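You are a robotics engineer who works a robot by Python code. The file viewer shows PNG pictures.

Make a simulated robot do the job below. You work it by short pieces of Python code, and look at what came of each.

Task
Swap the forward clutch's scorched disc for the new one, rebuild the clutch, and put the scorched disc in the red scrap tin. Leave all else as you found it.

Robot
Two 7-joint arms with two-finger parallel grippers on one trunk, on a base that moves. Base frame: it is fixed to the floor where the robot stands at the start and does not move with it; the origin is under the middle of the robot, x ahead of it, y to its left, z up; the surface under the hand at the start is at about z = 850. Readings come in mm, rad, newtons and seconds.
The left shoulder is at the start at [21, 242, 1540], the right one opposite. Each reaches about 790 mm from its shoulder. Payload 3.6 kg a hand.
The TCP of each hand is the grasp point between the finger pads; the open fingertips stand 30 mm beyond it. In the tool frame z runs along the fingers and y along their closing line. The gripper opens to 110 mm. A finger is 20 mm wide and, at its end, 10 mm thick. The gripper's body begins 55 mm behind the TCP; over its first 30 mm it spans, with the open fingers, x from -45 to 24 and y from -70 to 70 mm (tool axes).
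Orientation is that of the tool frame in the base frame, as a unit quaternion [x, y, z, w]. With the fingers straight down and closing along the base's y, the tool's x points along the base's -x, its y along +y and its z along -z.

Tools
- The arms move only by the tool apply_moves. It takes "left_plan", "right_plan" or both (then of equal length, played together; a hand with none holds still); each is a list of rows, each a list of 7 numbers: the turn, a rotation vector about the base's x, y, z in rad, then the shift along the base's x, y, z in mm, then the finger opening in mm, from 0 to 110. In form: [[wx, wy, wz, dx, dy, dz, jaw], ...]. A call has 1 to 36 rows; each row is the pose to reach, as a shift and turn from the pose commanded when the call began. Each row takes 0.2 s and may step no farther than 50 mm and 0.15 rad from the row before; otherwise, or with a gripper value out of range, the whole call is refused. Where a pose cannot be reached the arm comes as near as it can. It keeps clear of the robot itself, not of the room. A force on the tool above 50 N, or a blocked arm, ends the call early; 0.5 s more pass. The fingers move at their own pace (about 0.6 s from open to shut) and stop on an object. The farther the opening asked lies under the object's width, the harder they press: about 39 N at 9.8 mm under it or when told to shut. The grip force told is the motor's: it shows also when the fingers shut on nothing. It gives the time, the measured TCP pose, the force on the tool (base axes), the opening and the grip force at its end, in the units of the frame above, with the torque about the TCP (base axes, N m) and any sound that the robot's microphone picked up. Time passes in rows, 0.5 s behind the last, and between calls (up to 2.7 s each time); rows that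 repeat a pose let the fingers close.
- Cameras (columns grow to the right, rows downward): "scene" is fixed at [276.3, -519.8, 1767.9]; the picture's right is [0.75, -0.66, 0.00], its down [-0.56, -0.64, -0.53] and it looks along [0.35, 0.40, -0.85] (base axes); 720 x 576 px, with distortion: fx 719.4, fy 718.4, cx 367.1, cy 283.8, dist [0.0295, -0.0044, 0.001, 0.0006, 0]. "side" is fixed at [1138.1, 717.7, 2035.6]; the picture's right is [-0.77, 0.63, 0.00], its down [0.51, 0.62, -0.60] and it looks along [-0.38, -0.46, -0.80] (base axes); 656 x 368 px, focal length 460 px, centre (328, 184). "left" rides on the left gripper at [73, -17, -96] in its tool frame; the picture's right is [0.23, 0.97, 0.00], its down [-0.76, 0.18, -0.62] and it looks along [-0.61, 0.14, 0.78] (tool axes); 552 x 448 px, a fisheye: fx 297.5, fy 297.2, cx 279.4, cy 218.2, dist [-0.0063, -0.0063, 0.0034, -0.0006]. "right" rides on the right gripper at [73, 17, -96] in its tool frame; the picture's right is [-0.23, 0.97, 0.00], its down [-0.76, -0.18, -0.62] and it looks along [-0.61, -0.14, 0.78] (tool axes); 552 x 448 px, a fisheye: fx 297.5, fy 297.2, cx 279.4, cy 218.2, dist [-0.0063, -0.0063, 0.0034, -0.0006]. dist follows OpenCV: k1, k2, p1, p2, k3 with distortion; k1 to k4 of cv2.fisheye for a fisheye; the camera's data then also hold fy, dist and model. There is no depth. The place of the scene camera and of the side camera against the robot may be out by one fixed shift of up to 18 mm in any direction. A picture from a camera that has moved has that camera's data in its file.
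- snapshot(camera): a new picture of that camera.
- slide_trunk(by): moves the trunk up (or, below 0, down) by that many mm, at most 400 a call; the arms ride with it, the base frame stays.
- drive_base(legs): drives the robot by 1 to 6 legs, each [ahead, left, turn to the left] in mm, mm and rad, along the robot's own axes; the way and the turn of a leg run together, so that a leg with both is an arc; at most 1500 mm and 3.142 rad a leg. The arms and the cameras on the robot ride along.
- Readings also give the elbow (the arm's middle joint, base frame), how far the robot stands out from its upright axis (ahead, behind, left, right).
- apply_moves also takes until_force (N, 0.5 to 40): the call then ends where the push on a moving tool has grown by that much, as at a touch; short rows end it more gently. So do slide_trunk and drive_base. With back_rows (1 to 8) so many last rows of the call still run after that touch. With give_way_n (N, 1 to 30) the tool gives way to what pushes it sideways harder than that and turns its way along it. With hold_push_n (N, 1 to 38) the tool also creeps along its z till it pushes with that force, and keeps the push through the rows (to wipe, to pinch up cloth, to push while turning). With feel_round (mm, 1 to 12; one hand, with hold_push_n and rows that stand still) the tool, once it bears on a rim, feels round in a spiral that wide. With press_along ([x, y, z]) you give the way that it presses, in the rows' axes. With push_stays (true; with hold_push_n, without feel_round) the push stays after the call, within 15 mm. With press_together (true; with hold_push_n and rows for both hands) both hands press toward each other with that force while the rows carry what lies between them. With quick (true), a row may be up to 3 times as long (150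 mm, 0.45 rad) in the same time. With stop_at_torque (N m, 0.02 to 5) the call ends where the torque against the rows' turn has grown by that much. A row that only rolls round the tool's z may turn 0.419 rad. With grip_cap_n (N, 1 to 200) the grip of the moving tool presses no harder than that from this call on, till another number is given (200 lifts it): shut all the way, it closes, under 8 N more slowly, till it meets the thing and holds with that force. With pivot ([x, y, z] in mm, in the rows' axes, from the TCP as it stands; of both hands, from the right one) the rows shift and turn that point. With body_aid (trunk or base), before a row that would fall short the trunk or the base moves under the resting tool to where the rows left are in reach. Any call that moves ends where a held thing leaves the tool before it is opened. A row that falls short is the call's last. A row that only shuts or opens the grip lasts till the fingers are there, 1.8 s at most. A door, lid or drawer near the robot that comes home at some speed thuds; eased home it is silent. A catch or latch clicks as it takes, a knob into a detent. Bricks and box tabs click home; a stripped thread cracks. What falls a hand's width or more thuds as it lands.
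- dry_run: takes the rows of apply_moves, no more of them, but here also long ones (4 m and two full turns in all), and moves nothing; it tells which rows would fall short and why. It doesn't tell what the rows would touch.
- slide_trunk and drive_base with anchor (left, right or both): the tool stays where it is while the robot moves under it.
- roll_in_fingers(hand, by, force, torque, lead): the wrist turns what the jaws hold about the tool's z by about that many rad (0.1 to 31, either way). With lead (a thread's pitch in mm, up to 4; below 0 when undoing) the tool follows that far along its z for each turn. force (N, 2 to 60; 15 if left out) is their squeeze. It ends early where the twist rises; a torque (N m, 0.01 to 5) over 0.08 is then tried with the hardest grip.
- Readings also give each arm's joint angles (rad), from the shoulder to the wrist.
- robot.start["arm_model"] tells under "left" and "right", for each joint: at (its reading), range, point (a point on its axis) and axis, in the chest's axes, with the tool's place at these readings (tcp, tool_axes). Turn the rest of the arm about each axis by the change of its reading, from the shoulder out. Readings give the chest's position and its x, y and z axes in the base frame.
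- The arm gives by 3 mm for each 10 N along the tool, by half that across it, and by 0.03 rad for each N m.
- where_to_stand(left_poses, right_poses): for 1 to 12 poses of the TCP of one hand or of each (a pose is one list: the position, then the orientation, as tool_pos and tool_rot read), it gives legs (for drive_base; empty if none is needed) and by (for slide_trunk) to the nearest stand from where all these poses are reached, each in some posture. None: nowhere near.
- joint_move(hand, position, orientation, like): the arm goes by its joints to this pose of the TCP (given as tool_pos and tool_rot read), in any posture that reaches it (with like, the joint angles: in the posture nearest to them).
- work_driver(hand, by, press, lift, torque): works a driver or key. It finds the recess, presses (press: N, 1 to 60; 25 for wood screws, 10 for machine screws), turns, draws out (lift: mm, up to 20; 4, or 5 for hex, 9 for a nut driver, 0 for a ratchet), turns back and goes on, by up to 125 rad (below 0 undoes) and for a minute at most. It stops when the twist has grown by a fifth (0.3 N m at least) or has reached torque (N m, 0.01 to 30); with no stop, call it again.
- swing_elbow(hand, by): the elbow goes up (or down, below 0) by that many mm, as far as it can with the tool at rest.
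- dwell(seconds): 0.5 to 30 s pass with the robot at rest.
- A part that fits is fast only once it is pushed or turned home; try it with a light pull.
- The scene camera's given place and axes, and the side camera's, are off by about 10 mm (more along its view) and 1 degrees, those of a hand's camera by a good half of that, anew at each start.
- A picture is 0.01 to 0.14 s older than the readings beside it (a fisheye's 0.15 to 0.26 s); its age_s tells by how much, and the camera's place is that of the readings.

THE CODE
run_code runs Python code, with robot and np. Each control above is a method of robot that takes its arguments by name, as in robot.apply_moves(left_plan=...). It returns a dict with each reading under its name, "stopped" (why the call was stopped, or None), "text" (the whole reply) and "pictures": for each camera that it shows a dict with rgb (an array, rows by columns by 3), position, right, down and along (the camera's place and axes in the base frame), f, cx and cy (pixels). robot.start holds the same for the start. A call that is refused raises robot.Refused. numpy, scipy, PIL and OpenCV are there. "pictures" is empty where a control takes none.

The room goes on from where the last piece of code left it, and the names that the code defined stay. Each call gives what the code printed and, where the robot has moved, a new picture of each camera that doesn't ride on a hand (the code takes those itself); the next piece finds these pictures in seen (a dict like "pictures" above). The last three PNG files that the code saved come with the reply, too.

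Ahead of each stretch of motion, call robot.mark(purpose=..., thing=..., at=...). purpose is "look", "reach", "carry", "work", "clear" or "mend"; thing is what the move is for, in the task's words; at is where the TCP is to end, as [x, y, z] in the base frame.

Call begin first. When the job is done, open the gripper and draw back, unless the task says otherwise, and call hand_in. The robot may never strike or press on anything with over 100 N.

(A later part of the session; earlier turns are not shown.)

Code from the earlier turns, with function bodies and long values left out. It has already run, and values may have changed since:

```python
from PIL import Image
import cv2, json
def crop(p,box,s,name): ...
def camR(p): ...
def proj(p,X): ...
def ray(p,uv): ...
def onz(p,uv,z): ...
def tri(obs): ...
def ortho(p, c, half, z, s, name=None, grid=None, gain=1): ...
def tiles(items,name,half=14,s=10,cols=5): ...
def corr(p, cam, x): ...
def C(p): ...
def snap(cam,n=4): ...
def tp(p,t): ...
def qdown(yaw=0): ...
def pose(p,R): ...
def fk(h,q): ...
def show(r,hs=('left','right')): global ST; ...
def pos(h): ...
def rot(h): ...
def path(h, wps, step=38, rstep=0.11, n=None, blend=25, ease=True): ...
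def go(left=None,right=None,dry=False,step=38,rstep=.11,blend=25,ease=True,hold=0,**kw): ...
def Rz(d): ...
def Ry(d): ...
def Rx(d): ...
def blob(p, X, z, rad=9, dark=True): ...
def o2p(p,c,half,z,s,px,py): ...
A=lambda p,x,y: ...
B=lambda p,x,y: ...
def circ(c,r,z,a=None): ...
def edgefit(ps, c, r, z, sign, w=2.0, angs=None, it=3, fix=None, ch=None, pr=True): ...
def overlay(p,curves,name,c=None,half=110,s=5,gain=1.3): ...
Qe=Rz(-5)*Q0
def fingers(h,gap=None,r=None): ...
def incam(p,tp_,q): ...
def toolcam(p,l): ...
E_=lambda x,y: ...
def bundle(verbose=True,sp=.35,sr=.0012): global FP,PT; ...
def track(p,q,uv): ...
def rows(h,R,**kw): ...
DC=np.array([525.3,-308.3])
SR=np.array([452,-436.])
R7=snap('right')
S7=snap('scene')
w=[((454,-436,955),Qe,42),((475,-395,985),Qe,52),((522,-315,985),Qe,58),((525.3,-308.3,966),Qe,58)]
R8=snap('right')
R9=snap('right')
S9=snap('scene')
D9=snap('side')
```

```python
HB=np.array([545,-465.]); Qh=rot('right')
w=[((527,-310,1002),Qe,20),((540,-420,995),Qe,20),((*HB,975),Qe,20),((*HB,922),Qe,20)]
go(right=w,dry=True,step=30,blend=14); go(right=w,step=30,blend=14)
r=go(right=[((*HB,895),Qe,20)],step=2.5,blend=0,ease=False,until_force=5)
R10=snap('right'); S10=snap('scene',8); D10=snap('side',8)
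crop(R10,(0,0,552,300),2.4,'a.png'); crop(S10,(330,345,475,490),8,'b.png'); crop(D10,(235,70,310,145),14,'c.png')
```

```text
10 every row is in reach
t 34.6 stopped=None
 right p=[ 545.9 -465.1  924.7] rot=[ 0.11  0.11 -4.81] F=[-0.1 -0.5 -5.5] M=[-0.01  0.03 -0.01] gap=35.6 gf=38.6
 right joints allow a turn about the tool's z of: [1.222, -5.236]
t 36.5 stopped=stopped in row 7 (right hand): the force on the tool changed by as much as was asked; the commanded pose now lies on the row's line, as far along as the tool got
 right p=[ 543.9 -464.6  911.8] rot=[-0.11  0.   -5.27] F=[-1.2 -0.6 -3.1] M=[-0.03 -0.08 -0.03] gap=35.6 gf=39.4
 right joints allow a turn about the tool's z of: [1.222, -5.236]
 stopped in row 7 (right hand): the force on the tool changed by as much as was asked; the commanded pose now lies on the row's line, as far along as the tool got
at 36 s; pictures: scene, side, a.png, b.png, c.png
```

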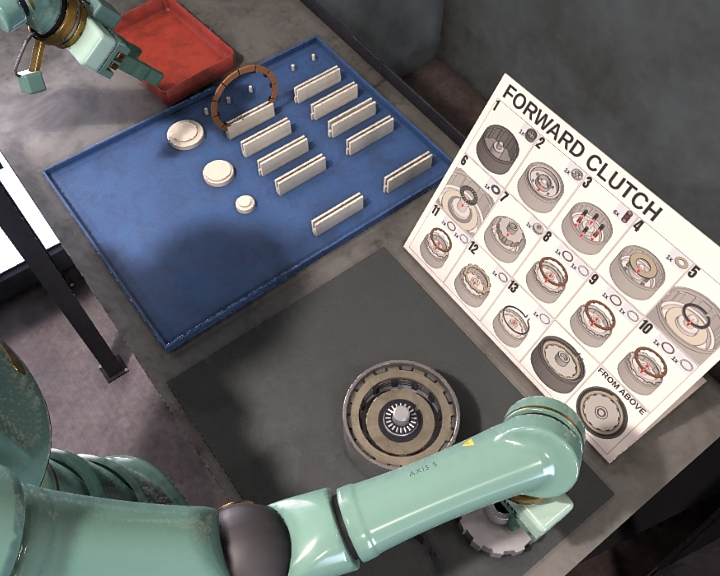

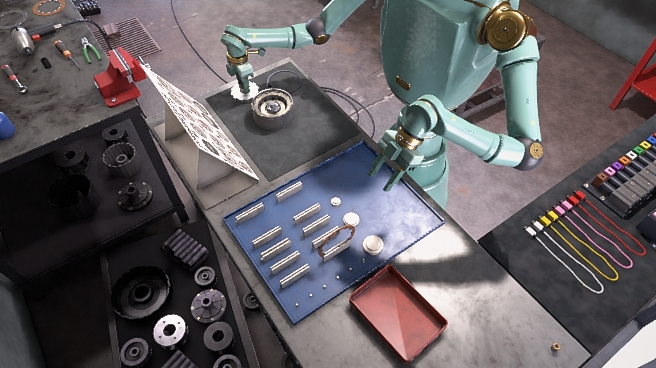

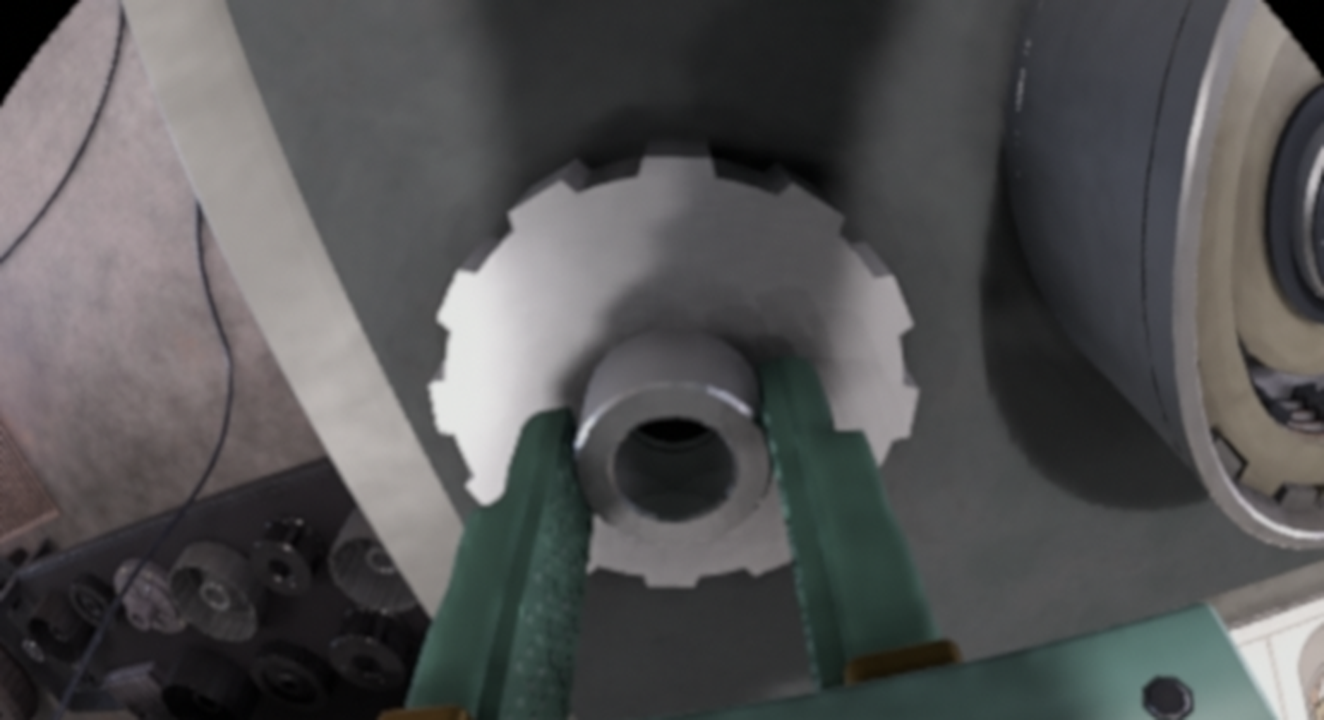

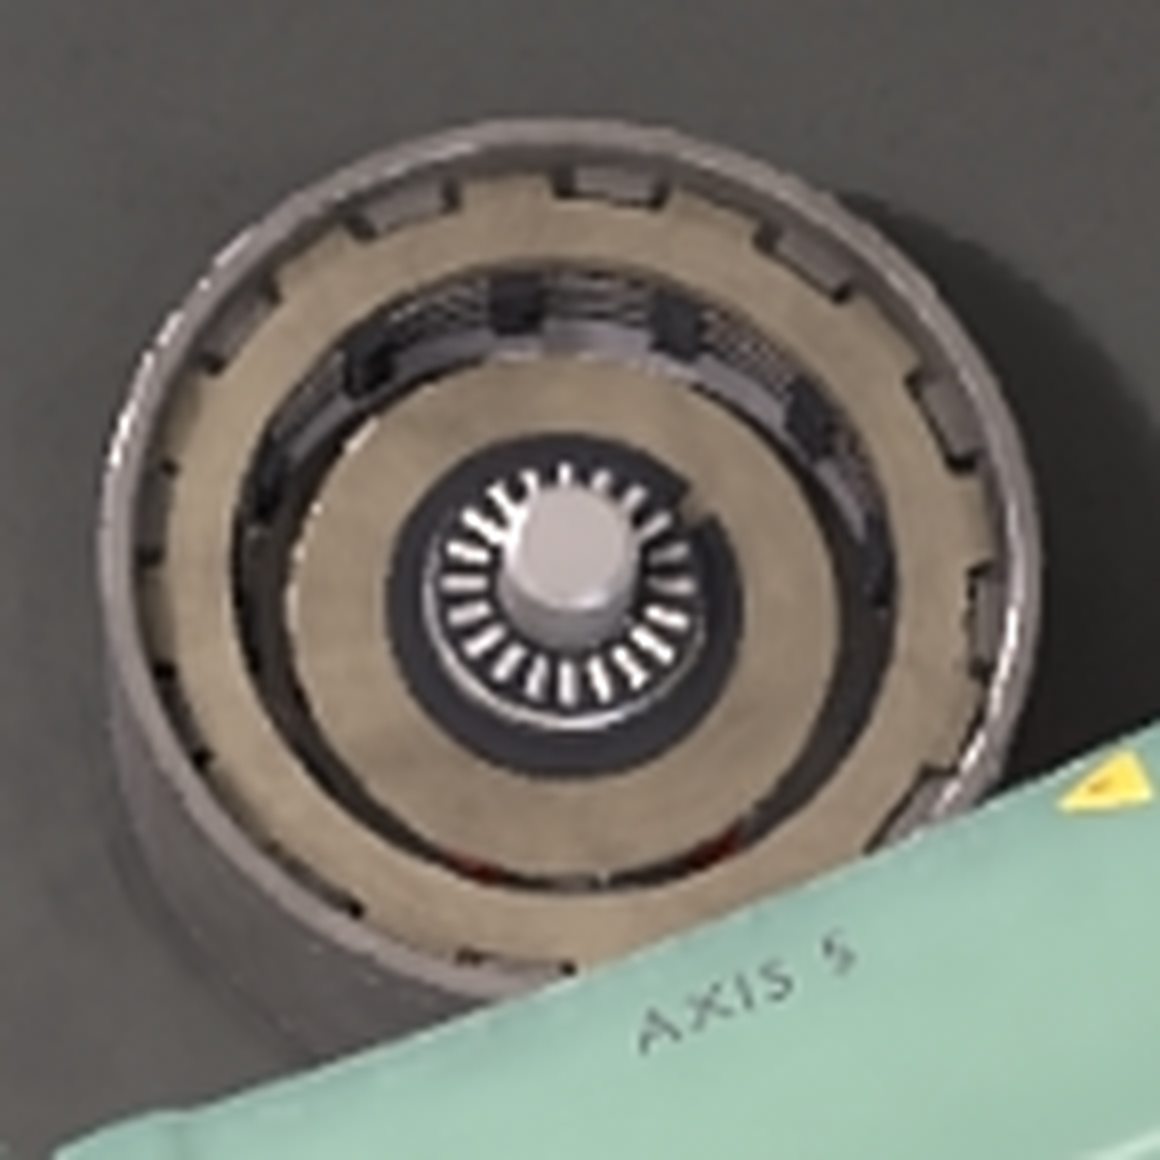

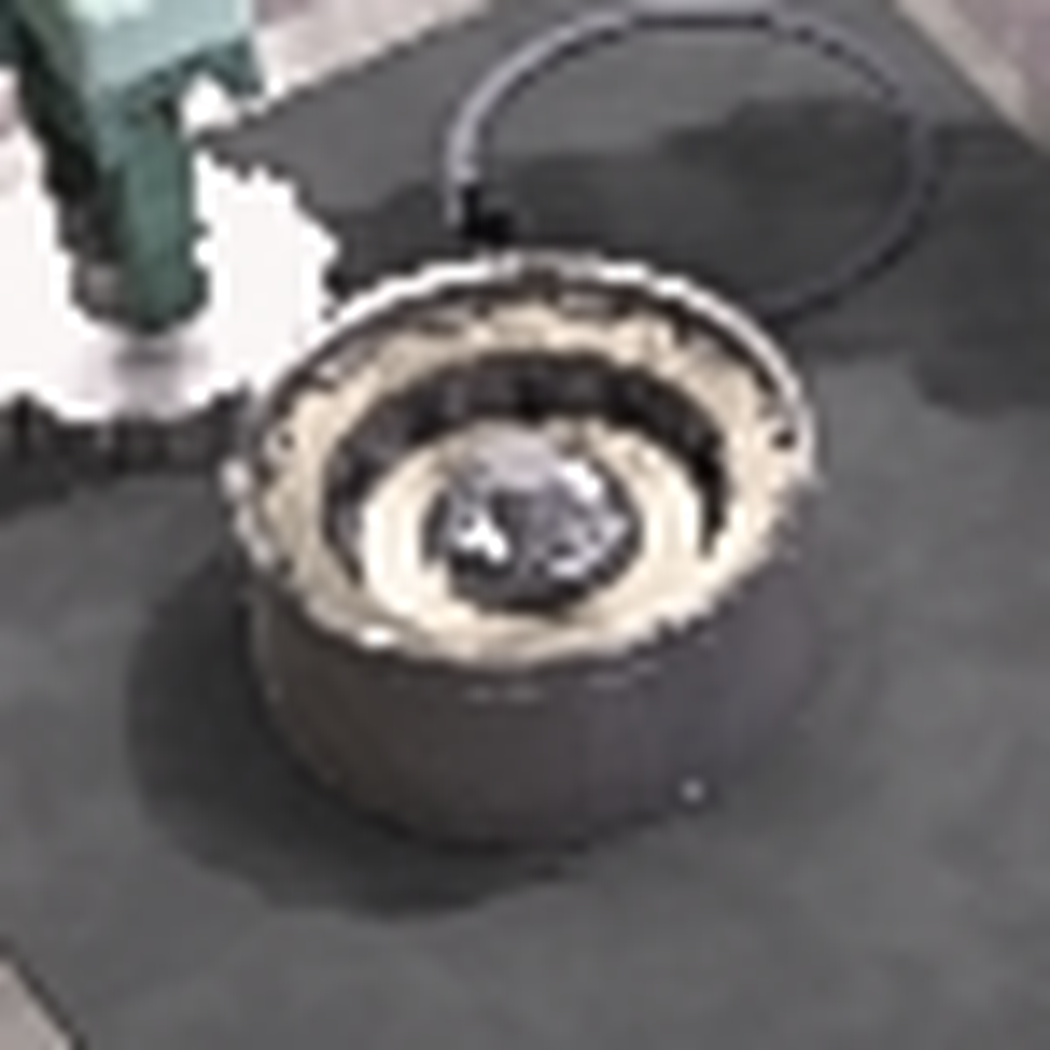

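```python
HBpose=pos('right').copy()
robot.mark(purpose='clear',thing="the clutch hub",at=[544,-464,960])
rows('right',[[0,0,0,0,0,-.6,45],[0,0,0,0,0,-.6,52]])
robot.mark(purpose='reach',thing="the clutch pack's top plates",at=[525.3,-308.3,940])
w=[((544,-463,955),Qe,60),((535,-400,972),Qe,66),((526,-320,972),Qe,66),((525.3,-308.3,958),Qe,66)]
go(right=w,step=32,blend=16,hold=2)
R11=snap('right',8)
crop(R11,(140,10,420,270),4.5,'a.png')
ortho(C(R11),DC,85,906.5,7,'b.png',10,gain=1.5)
```

```text
t 37.5 stopped=None
 right p=[ 545.  -465.3  911. ] rot=[-0.11  0.   -5.39] F=[1.4 0.6 0.5] M=[ 0.   -0.02  0.  ] gap=52.2 gf=0.0
 right joints allow a turn about the tool's z of: [1.222, -5.236]
t 39.7 stopped=None
 right p=[ 523.7 -307.6  957.6] rot=[ 0.11  0.   -4.7 ] F=[-0.9  0.1 -0.2] M=[0.01 0.   0.  ] gap=66.2 gf=0.0
 left_mean force: [-0.05, 0.16, 0.2]
 right_mean force: [0.52, -0.48, 0.1]
 right joints allow a turn about the tool's z of: [1.222, -5.585]
at 40 s; pictures: scene, side, a.png, b.png
```

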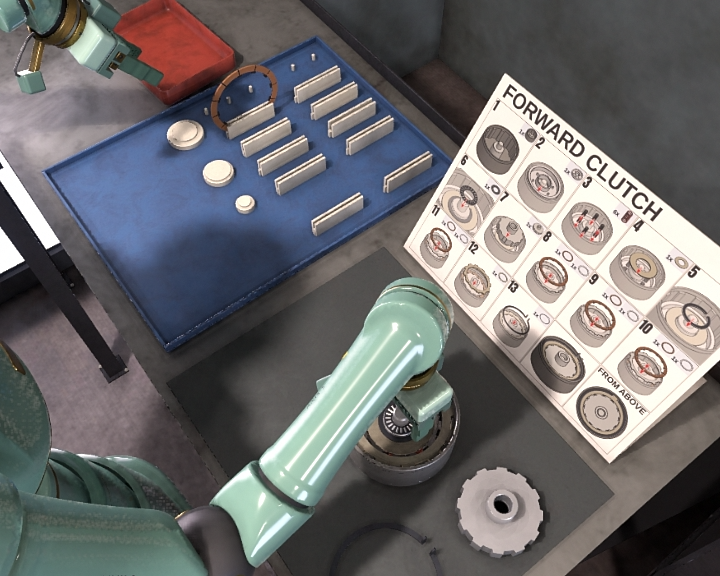

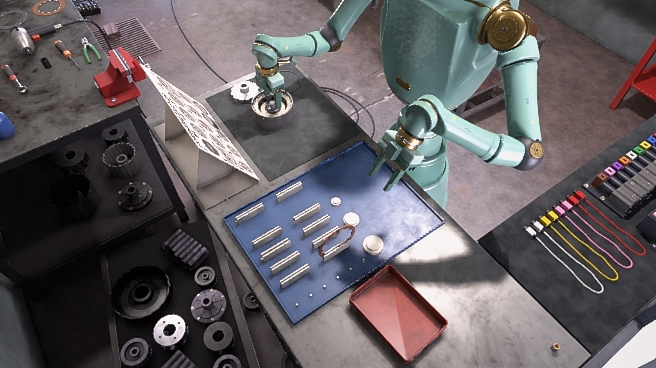

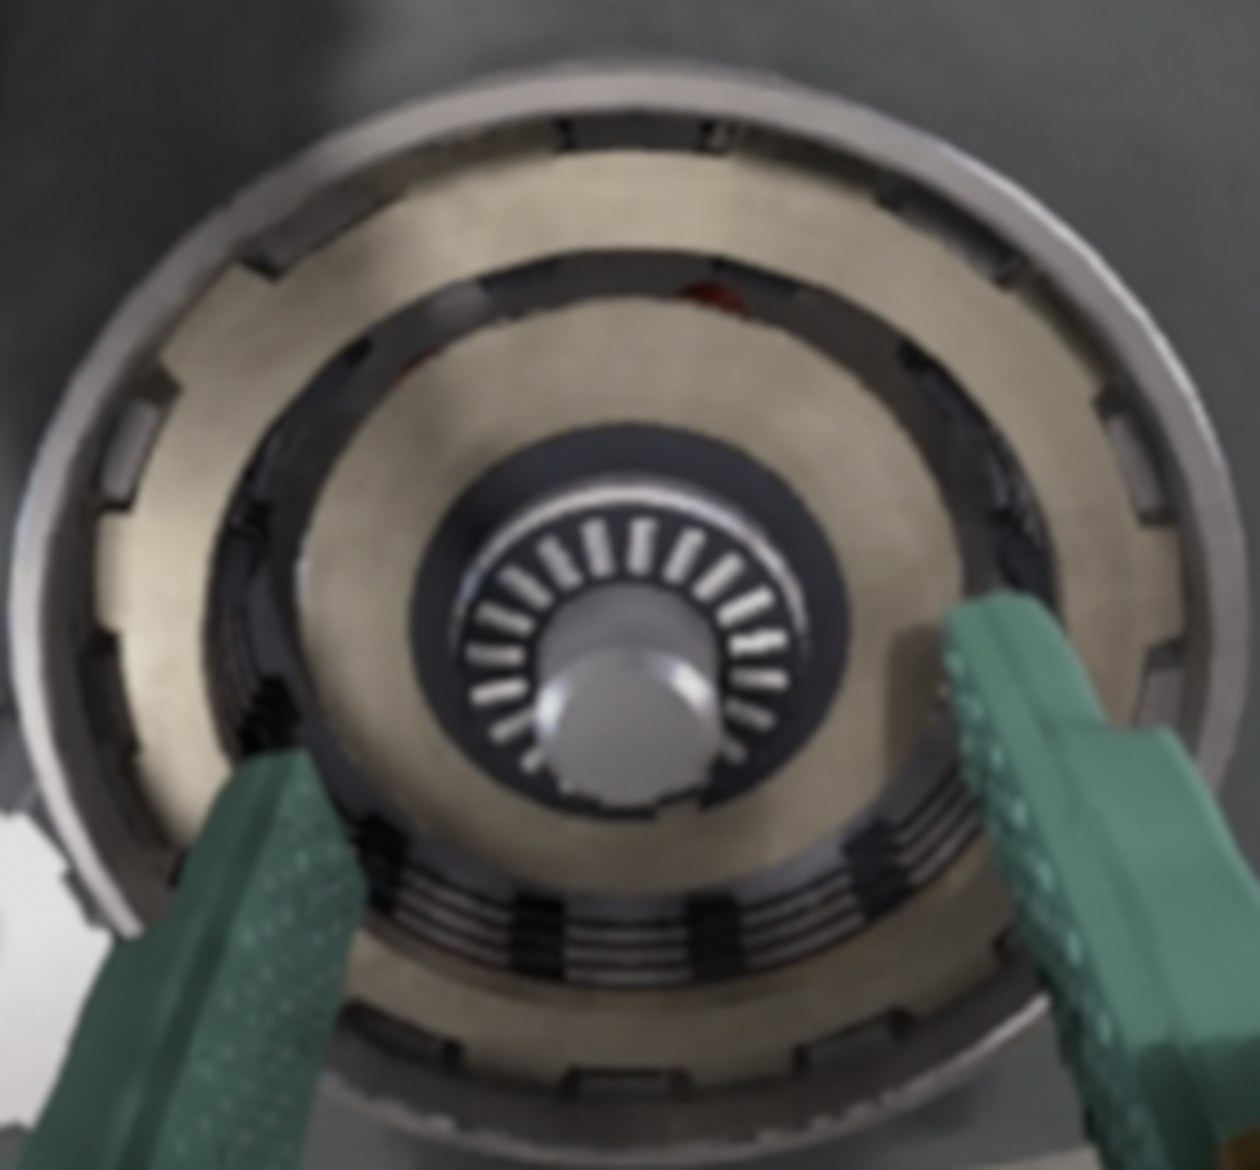

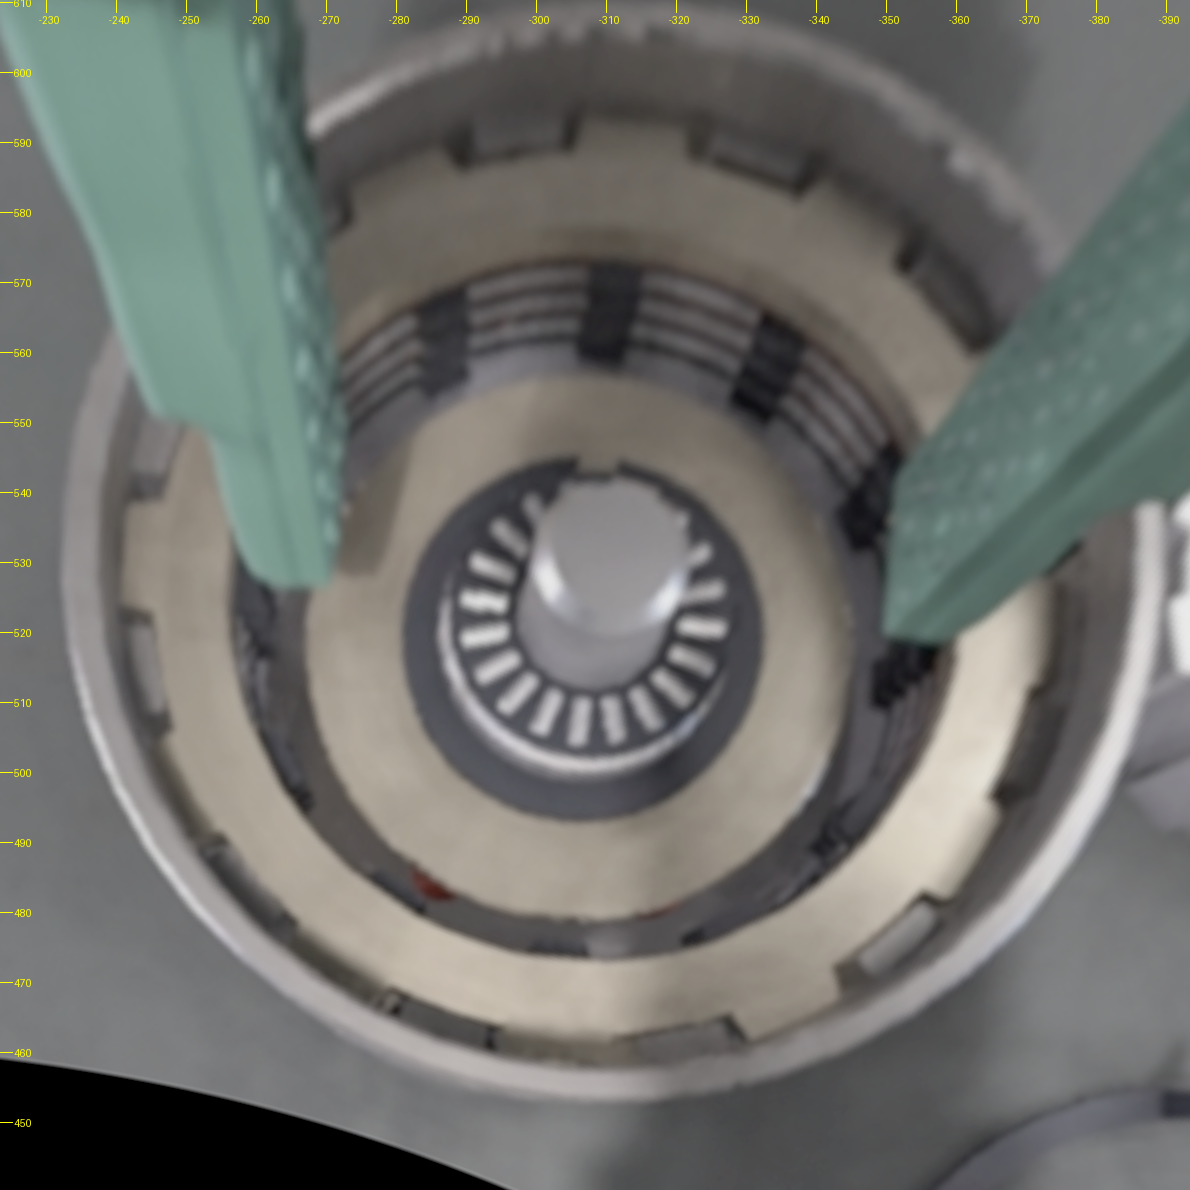

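```python
def unwrap(p,c,r,angs,zs):
    X=np.stack(np.broadcast_arrays(c[0]+r*np.cos(np.radians(angs))[None,:],c[1]+r*np.sin(np.radians(angs))[None,:],zs[:,None]),-1)
    uv=proj(C(p),X).astype(np.float32); return cv2.remap(p['rgb'].astype(np.float32),uv[...,0],uv[...,1],cv2.INTER_CUBIC)
near=np.r_[np.arange(100,262,3)]
bp=edgefit([R11,R8],DC,51.3,906.5,+1,angs=[np.r_[np.arange(95,285,3)],np.arange(100,260,3)],fix={3:906.5})
bpS=edgefit([S10],DC,51.3,906.5,+1,angs=[np.arange(120,320,3)],fix={3:906.5})
ret=edgefit([R11,S10],DC,42,893,-1,w=2.5)
print('rim'); edgefit([R11],DC,68,918.6,1,angs=[np.arange(100,280,3)],fix={3:918.6})
angs=np.arange(50,-50,-.1); zs=np.arange(912,876,-.05)
U=unwrap(R11,bp,51.3,angs,zs)
Image.fromarray(np.clip(255*(np.clip(U,0,None)/130)**.8,0,255).astype(np.uint8)).save('a.png')
m=np.zeros(len(angs),bool)
for a0 in(10,-20): m|=np.abs(angs-a0)<7
prof=U[:,m].mean(1)
for z,v in list(zip(zs,prof))[::8]: print('%.1f'%z,v.round(1),'%.1f'%(v[0]-v[2]))
```

```text
circle [ 525.55 -308.31   52.51  906.5 ] n 115 mad 0.10
circle [ 525.36 -307.61   52.15  906.5 ] n 67 mad 0.10
circle [ 525.12 -308.4    43.27  890.54] n 235 mad 0.20
rim
circle [ 524.97 -309.06   67.91  918.6 ] n 59 mad 0.10
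912.0 [75.1 69.4 61.7] 13.4
911.6 [75.  69.3 61.6] 13.4
911.2 [75.  69.2 61.6] 13.4
910.8 [74.9 69.1 61.6] 13.3
910.4 [74.8 69.1 61.6] 13.2
910.0 [74.9 69.2 61.6] 13.3
909.6 [74.8 69.1 61.4] 13.4
909.2 [74.5 68.7 61. ] 13.5
908.8 [73.8 67.9 60.2] 13.5
908.4 [72.6 66.8 58.9] 13.7
908.0 [71.4 65.5 57.5] 13.8
907.6 [70.  64.1 56. ] 14.0
907.2 [68.8 62.8 54.6] 14.2
906.8 [67.8 61.6 53.4] 14.4
906.4 [67.1 60.8 52.6] 14.5
906.0 [66.7 60.3 52.1] 14.5
905.6 [66.4 59.9 51.8] 14.6
905.2 [66.3 59.6 51.5] 14.8
904.8 [65.8 58.8 50.9] 14.9
904.4 [64.7 57.5 49.8] 14.9
904.0 [62.4 55.2 47.8] 14.6
903.6 [58.6 51.4 44.6] 14.0
903.2 [53.8 46.7 40.7] 13.1
902.8 [48.  41.2 36.2] 11.7
902.4 [42.6 36.3 32.5] 10.1
902.0 [39.5 33.9 31.3] 8.2
901.6 [40.1 35.2 33.7] 6.4
901.2 [43.8 39.5 38.8] 5.0
900.8 [49.4 45.6 45.5] 3.9
900.4 [54.9 51.4 51.7] 3.2
900.0 [59.1 55.6 56. ] 3.1
899.6 [61.1 57.5 57.9] 3.2
899.2 [60.4 56.6 56.8] 3.6
898.8 [56.8 52.8 52.7] 4.1
898.4 [51.2 47.1 46.9] 4.4
898.0 [44.9 40.7 40.5] 4.4
897.6 [39.3 35.1 35. ] 4.3
897.2 [36.3 32.3 32.3] 4.0
896.8 [36.6 32.8 32.9] 3.7
896.4 [39.8 36.3 36.5] 3.3
896.0 [45.  41.7 42. ] 2.9
895.6 [50.3 47.2 47.6] 2.7
895.2 [54.3 51.2 51.8] 2.6
894.8 [56.5 53.2 53.8] 2.6
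894.4 [56.4 53.  53.6] 2.8
894.0 [54.1 50.6 51. ] 3.1
893.6 [49.7 46.1 46.5] 3.2
893.2 [44.4 40.7 41.2] 3.2
892.8 [39.6 36.  36.6] 3.0
892.4 [36.9 33.4 34.2] 2.6
892.0 [37.2 33.9 35. ] 2.3
891.6 [40.5 37.5 38.6] 1.9
891.2 [45.8 43.  44.3] 1.4
890.8 [51.3 48.8 50.3] 1.0
890.4 [55.7 53.4 55. ] 0.6
890.0 [57.9 55.9 57.5] 0.4
889.6 [57.4 55.7 57.3] 0.1
889.2 [54.4 52.9 54.5] -0.1
888.8 [49.6 48.1 49.9] -0.3
888.4 [43.5 42.1 43.9] -0.4
888.0 [37.4 36.1 37.9] -0.5
887.6 [33.1 31.9 33.7] -0.6
887.2 [31.5 30.3 32.3] -0.8
886.8 [33.3 32.1 34.3] -1.0
886.4 [37.8 36.6 38.9] -1.1
886.0 [43.8 42.5 44.9] -1.1
885.6 [49.4 48.  50.6] -1.2
885.2 [54.4 52.8 55.7] -1.3
884.8 [58.5 56.9 60. ] -1.5
884.4 [61.3 59.5 62.9] -1.6
884.0 [63.1 61.3 64.9] -1.8
883.6 [64.5 62.5 66.4] -1.9
883.2 [65.2 63.2 67.3] -2.1
882.8 [65.8 63.7 68. ] -2.2
882.4 [66.4 64.2 68.6] -2.2
882.0 [66.9 64.7 69. ] -2.1
881.6 [67.5 65.2 69.3] -1.8
881.2 [68.3 65.8 69.5] -1.3
880.8 [69.  66.3 69.7] -0.6
880.4 [70.3 67.3 70. ] 0.3
880.0 [71.9 68.7 70.5] 1.5
879.6 [73.8 70.1 71. ] 2.7
879.2 [76.1 72.  71.8] 4.2
878.8 [78.4 73.8 72.6] 5.8
878.4 [80.6 75.5 73.2] 7.4
878.0 [83.  77.5 73.9] 9.1
877.6 [85.3 79.4 74.6] 10.8
877.2 [87.4 81.  75.1] 12.2
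876.8 [89.3 82.6 75.7] 13.6
876.4 [90.8 83.9 76. ] 14.8
at 40 s; pictures: a.png
```

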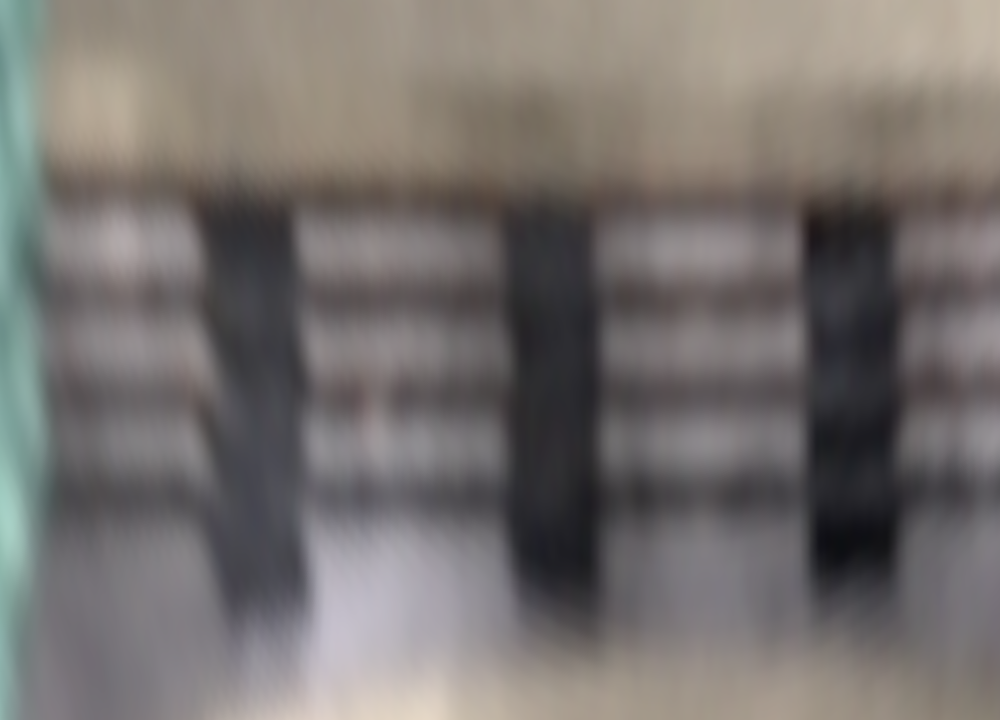

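```python
go(right=[((525.3,-308.3,928),Qe,66)],step=14,blend=0)
r=go(right=[((525.3,-308.3,912),Qe,66)],step=2,blend=0,ease=False,until_force=3)
show(robot.dwell(seconds=.5),('right',))
R12=snap('right',8)
crop(R12,(110,10,450,290),4,'a.png')
bp=edgefit([R12],DC,52.3,906.5,+1,angs=[np.r_[np.arange(115,255,3)]],fix={3:906.5})
angs=np.arange(50,-50,-.1); zs=np.arange(912,876,-.05)
U=unwrap(R12,DC,52.3,angs,zs)
Image.fromarray(np.clip(255*(np.clip(U,0,None)/130)**.8,0,255).astype(np.uint8)).save('b.png')
prof=U[:,m].mean(1)
for z,v in list(zip(zs,prof))[60:640:10]: print('%.1f'%z,v.round(1),'%.3f'%(v[0]/v[2]))
```

```text
t 40.8 stopped=None
 right p=[ 525.5 -309.8  928. ] rot=[ 0.23  0.11 -4.7 ] F=[-0.3  0.2  0.4] M=[ 0.02  0.01 -0.01] gap=66.2 gf=0.1
 right joints allow a turn about the tool's z of: [1.222, -5.585]
t 42.6 stopped=stopped in row 6 (right hand): the force on the tool changed by as much as was asked; the commanded pose now lies on the row's line, as far along as the tool got
 right p=[ 525.8 -308.8  922.1] rot=[ 0.    0.   -5.27] F=[0.4 0.1 1.2] M=[-0.02  0.01  0.02] gap=66.2 gf=0.0
 right joints allow a turn about the tool's z of: [1.047, -5.585]
 stopped in row 6 (right hand): the force on the tool changed by as much as was asked; the commanded pose now lies on the row's line, as far along as the tool got
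t 43.1 stopped=None
 right p=[ 525.8 -308.8  922.1] rot=[ 0.    0.   -5.27] F=[ 0.3 -0.5  0.4] M=[-0.02  0.01  0.  ] gap=66.2 gf=0.0
 left_mean force: [0.01, -0.12, 0.27]
 right_mean force: [-0.23, 0.0, 1.55]
circle [ 526.48 -306.8    52.66  906.5 ] n 47 mad 0.09
909.0 [84.3 77.6 68.5] 1.230
908.5 [83.9 77.2 68.1] 1.233
908.0 [83.  76.2 67. ] 1.239
907.5 [81.7 74.8 65.6] 1.245
907.0 [80.2 73.5 64.1] 1.250
906.5 [78.9 72.1 62.9] 1.255
906.0 [77.6 70.8 61.8] 1.256
905.5 [76.1 69.4 60.5] 1.257
905.0 [74.9 68.1 59.3] 1.263
904.5 [73.8 66.7 58. ] 1.272
904.0 [72.  64.5 56.1] 1.283
903.5 [68.4 60.7 52.7] 1.299
903.0 [62.2 54.1 46.9] 1.326
902.5 [52.4 44.5 38.5] 1.362
902.0 [42.7 35.5 31.1] 1.375
901.5 [37.  30.8 28. ] 1.321
901.0 [38.6 33.5 32.1] 1.203
900.5 [46.4 42.1 41.6] 1.115
900.0 [55.8 51.9 52. ] 1.073
899.5 [62.8 58.9 59.1] 1.062
899.0 [64.5 60.2 60.2] 1.071
898.5 [61.1 56.5 56.1] 1.090
898.0 [52.8 47.7 46.9] 1.125
897.5 [42.4 37.  36.1] 1.172
897.0 [33.5 28.6 27.8] 1.207
896.5 [31.9 27.5 27.1] 1.175
896.0 [38.2 34.3 34.5] 1.108
895.5 [48.1 44.7 45.2] 1.063
895.0 [57.5 54.3 55. ] 1.045
894.5 [62.6 59.3 59.9] 1.044
894.0 [63.3 59.6 60.2] 1.052
893.5 [58.7 54.5 54.8] 1.072
893.0 [50.6 45.9 45.8] 1.104
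892.5 [40.2 35.2 35. ] 1.148
892.0 [33.2 28.5 28.4] 1.172
891.5 [32.7 28.6 28.8] 1.137
891.0 [38.7 35.3 35.8] 1.081
890.5 [47.1 44.2 45. ] 1.047
890.0 [53.7 51.4 52.3] 1.028
889.5 [56.3 54.3 55.3] 1.019
889.0 [54.7 52.9 54.1] 1.011
888.5 [48.5 47.  48.3] 1.002
888.0 [39.6 38.4 39.6] 0.998
887.5 [29.  28.  29.3] 0.992
887.0 [22.1 21.2 22.5] 0.981
886.5 [21.4 20.5 22. ] 0.974
886.0 [27.3 26.3 27.9] 0.978
885.5 [36.2 35.2 36.8] 0.985
885.0 [44.2 43.  44.6] 0.992
884.5 [49.  47.5 49.2] 0.997
884.0 [51.1 49.5 51.1] 1.001
883.5 [51.4 49.6 50.9] 1.009
883.0 [51.3 49.  50.1] 1.024
882.5 [52.  49.3 49.4] 1.051
882.0 [53.9 50.8 49.7] 1.086
881.5 [57.1 53.4 50.8] 1.125
881.0 [61.  56.6 52.4] 1.163
880.5 [64.3 59.4 53.8] 1.195
at 43 s; pictures: scene, side, a.png, b.png
```

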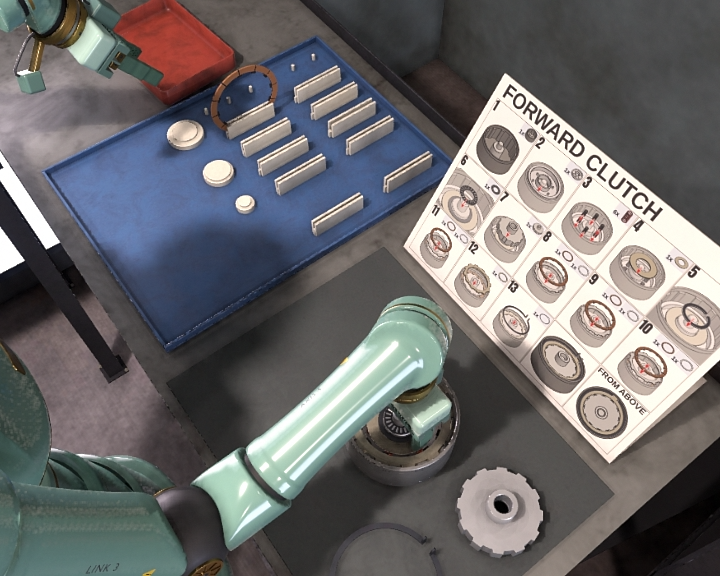

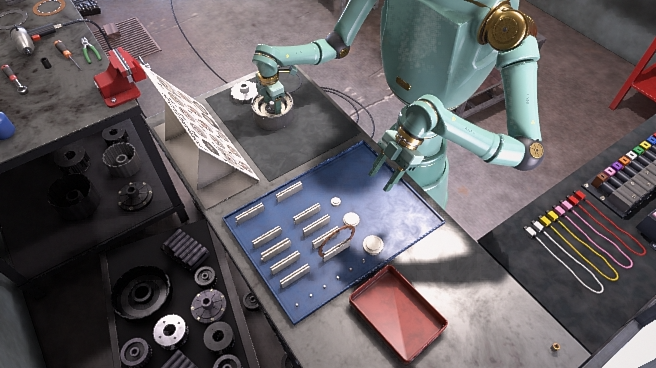

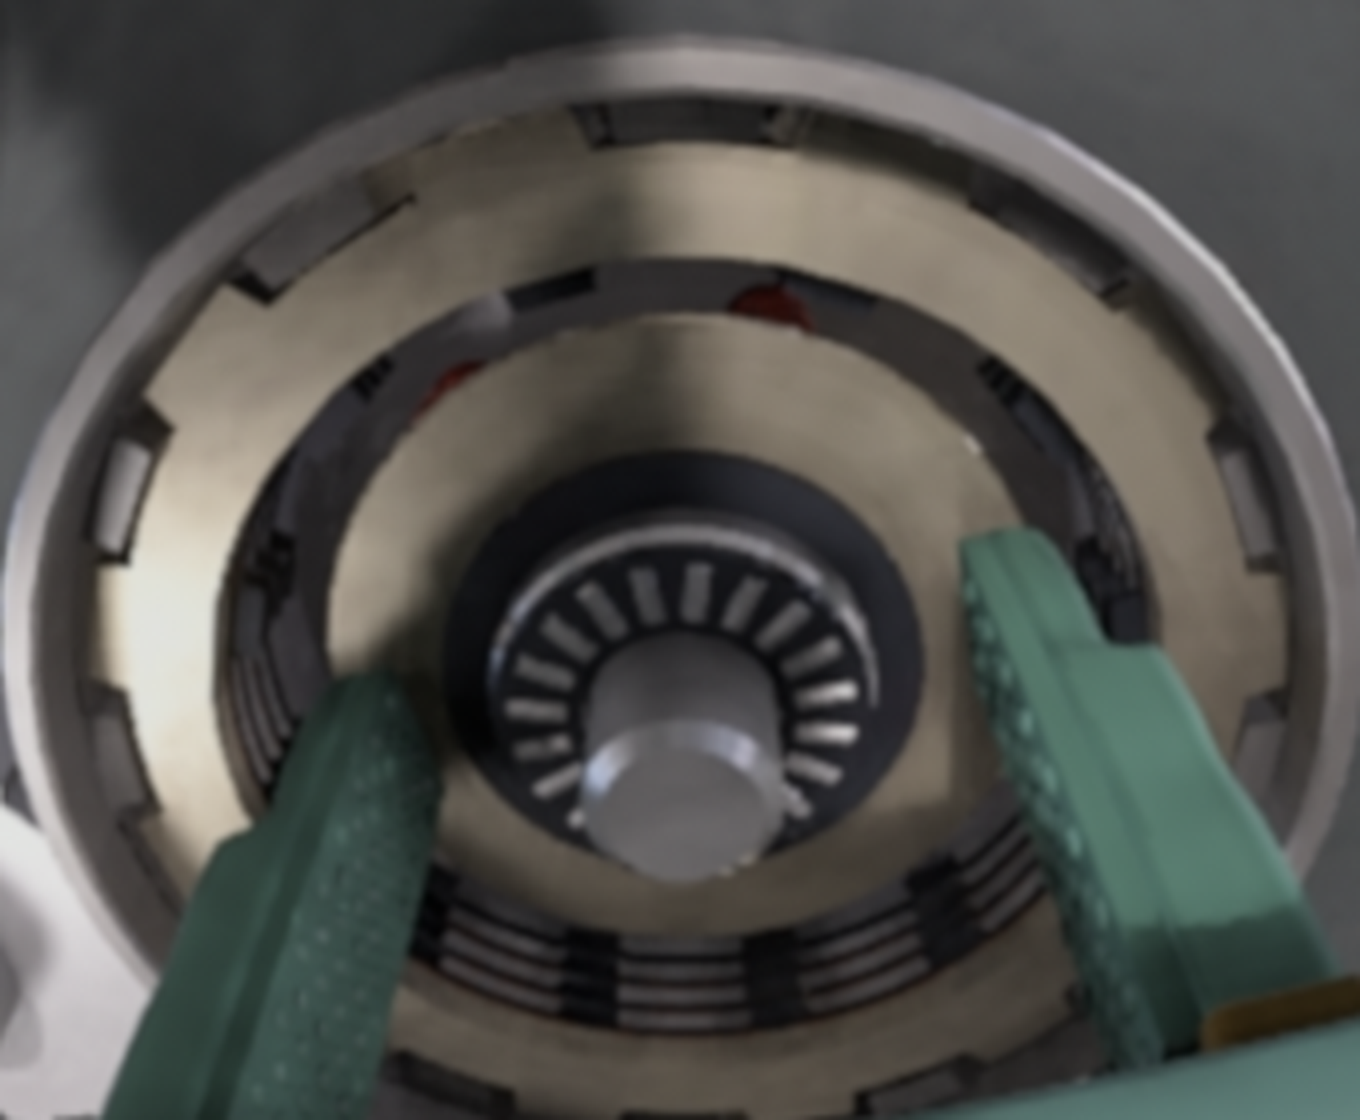

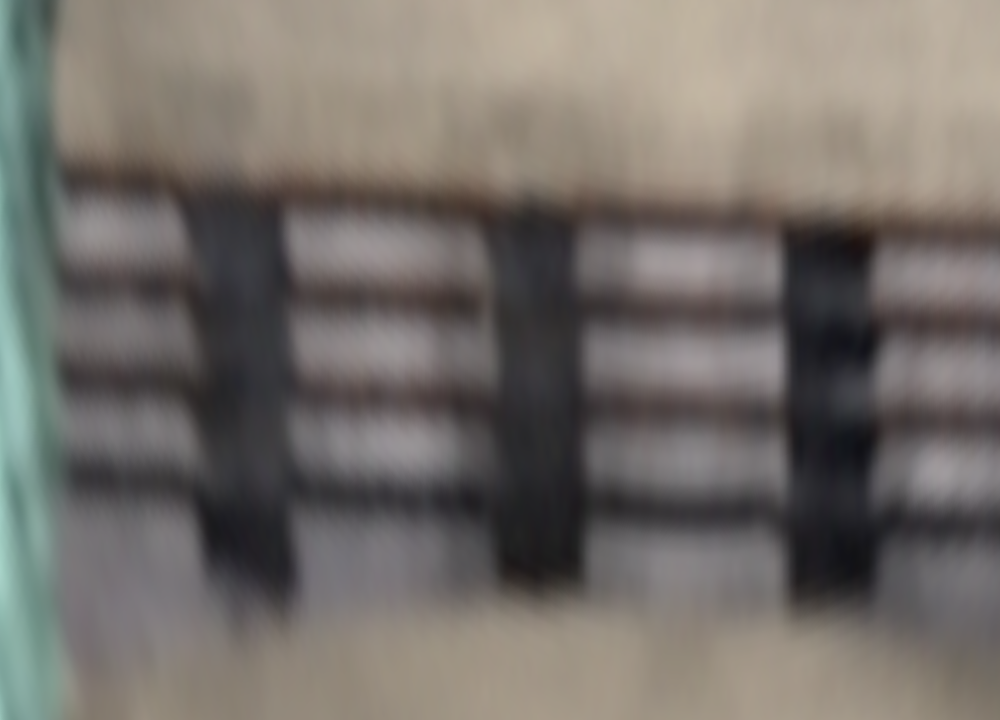

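```python
robot.mark(purpose='work',thing="try whether the spring retainer gives",at=[525.8,-308.8,916])
rows('right',[[0,0,0,0,0,-z,66] for z in(2,4,6,7.5,7.5,7.5,7.5)])
R13=snap('right',8)
Image.fromarray(np.hstack([R12['rgb'],R13['rgb'],np.clip(128+3*(R13['rgb'].astype(int)-R12['rgb']),0,255).astype(np.uint8)])).save('a.png')
```

```text
t 44.6 stopped=None
 right p=[ 525.6 -308.8  921.9] rot=[ 0.   -0.11 -5.27] F=[-2.2  0.5 15.1] M=[-0.02  0.06  0.01] gap=66.2 gf=0.0
 left_mean force: [-0.1, -0.11, -0.11]
 right_mean force: [-1.74, 0.16, 15.49]
 right joints allow a turn about the tool's z of: [1.047, -5.585]
at 45 s; pictures: scene, side, a.png
```

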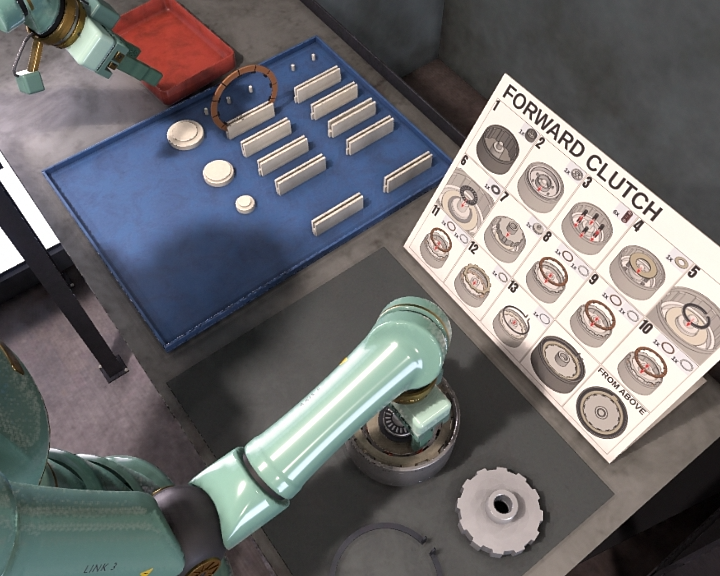

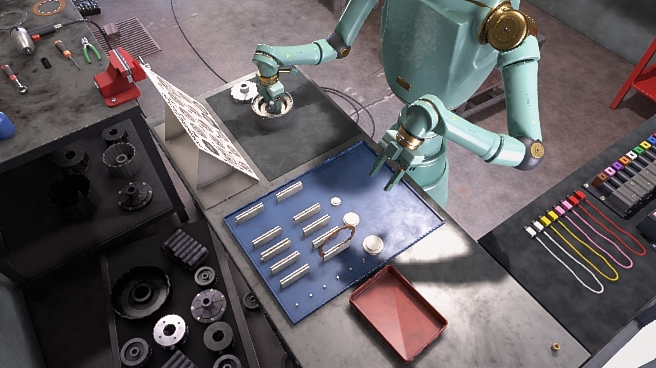

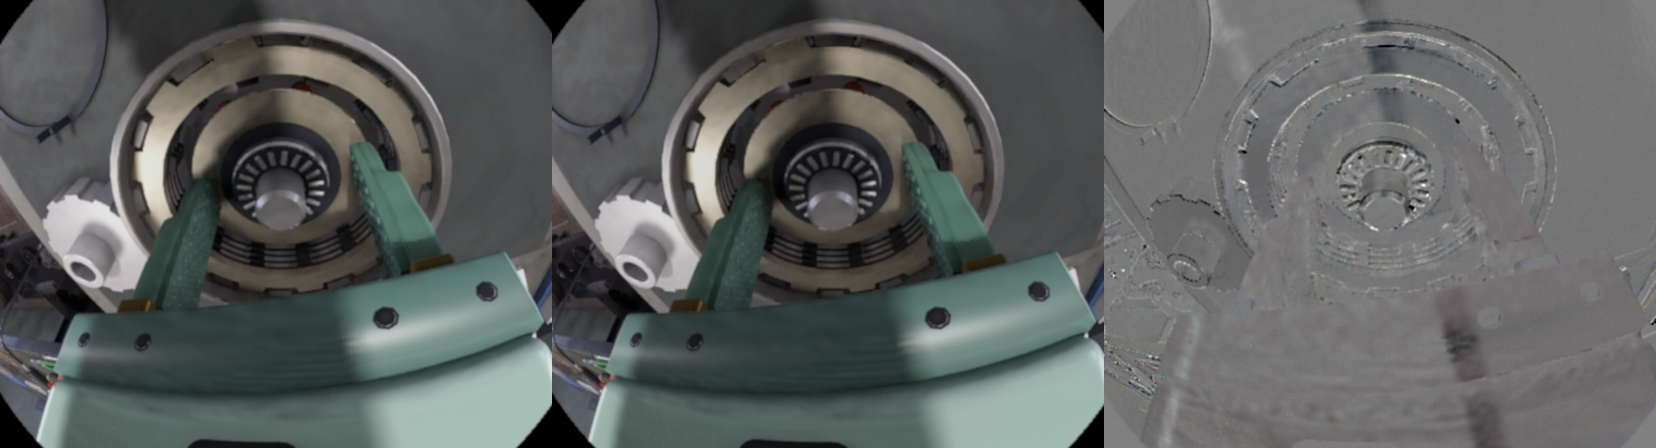

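```python
rows('right',[[0,0,0,0,0,-z,66] for z in(3,6,9,9,9,9)])
R14=snap('right',8)
Image.fromarray(np.hstack([R12['rgb'],R14['rgb'],np.clip(128+3*(R14['rgb'].astype(int)-R12['rgb']),0,255).astype(np.uint8)])).save('a.png')
```

```text
t 45.9 stopped=None
 right p=[ 525.7 -308.7  921.6] rot=[ 0.   -0.46 -5.27] F=[-5.4 -0.8 36.3] M=[0.03 0.24 0.05] gap=66.2 gf=0.2
 left_mean force: [-0.33, 0.05, 0.23]
 right_mean force: [-5.39, -1.27, 37.04]
 right joints allow a turn about the tool's z of: [1.047, -5.585]
at 46 s; pictures: scene, side, a.png
```

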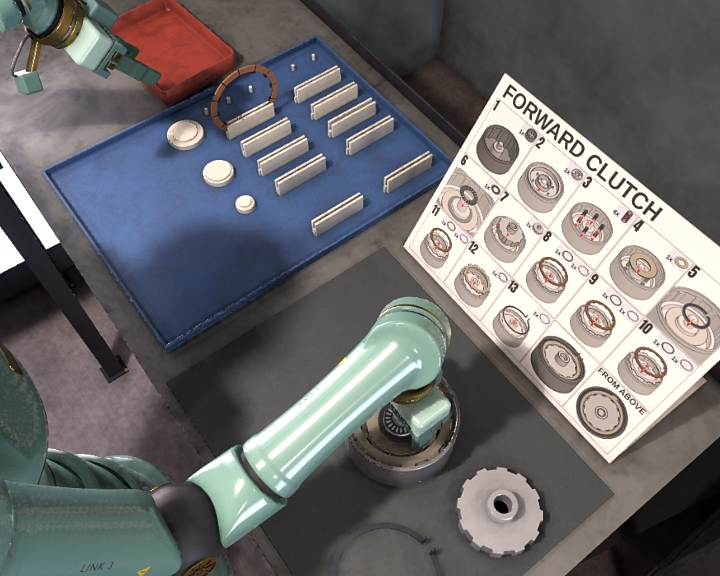

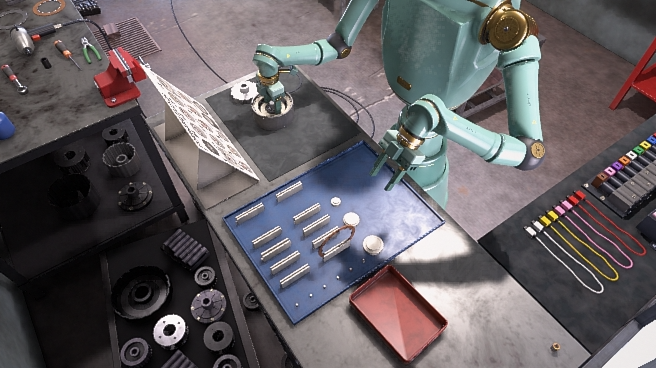

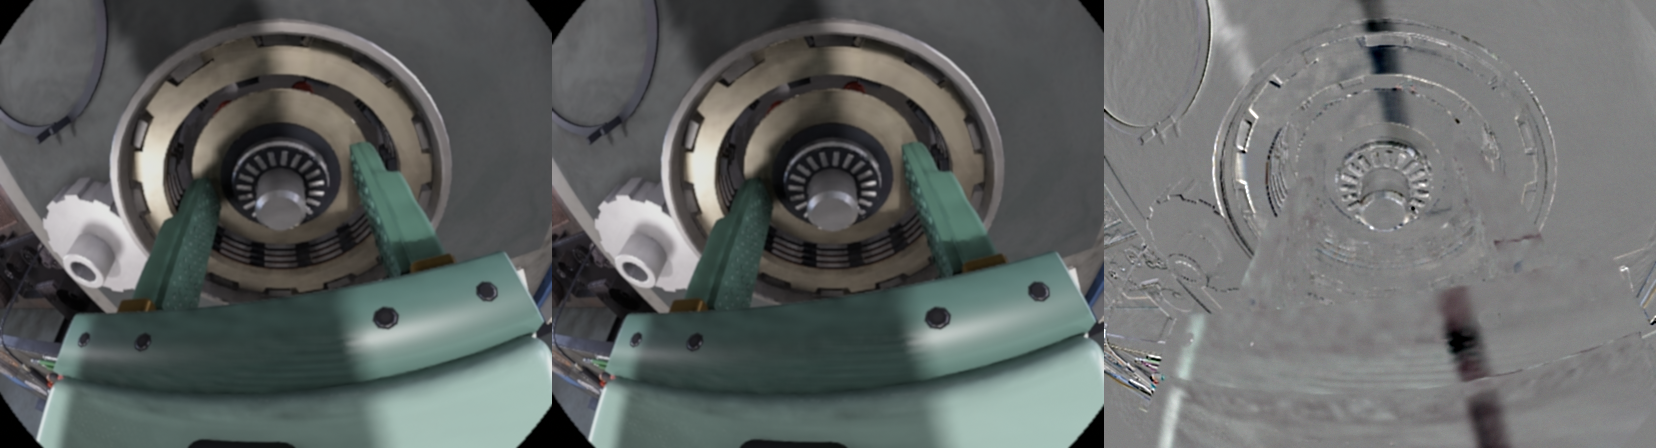

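```python
rows('right',[[0,0,0,0,0,z,66] for z in(6,12,16.3,16.3)])
zt=892.1
ret=edgefit([R12],(526,-307),43,zt,-1,angs=[np.r_[np.arange(-55,62,3),np.arange(112,250,3)]],fix={3:zt})
b1=edgefit([R12],ret[:2],52.3,907.5,+1,angs=[np.r_[np.arange(115,255,3)]],fix={0:ret[0],1:ret[1]})
b2=edgefit([R12],ret[:2],68,918.6,+1,angs=[np.r_[np.arange(115,255,3)]],fix={0:ret[0],1:ret[1]})
ortho(C(R12),(526,-308),75,zt,8,'a.png',5,gain=1.7)
U=unwrap(R12,ret,52.3,angs,zs); prof=U[:,m].mean(1).mean(1)
from scipy.signal import argrelextrema
print(zs[argrelextrema(cv2.GaussianBlur(prof[:,None],(0,0),4)[:,0],np.less)[0]])
```

```text
t 46.8 stopped=None
 right p=[ 526.2 -309.   922.6] rot=[ 0.11  0.   -5.27] F=[-0.3  0.3  1.2] M=[ 0.    0.01 -0.01] gap=66.2 gf=0.1
 right joints allow a turn about the tool's z of: [1.047, -5.585]
circle [ 525.31 -306.49   42.63  892.1 ] n 79 mad 0.19
circle [ 525.31 -306.49   51.77  908.08] n 47 mad 0.10
circle [ 525.31 -306.49   67.26  920.88] n 47 mad 0.28
[910.1 901.6 896.8 891.9 886.9 883.1]
at 47 s; pictures: scene, side, a.png
```

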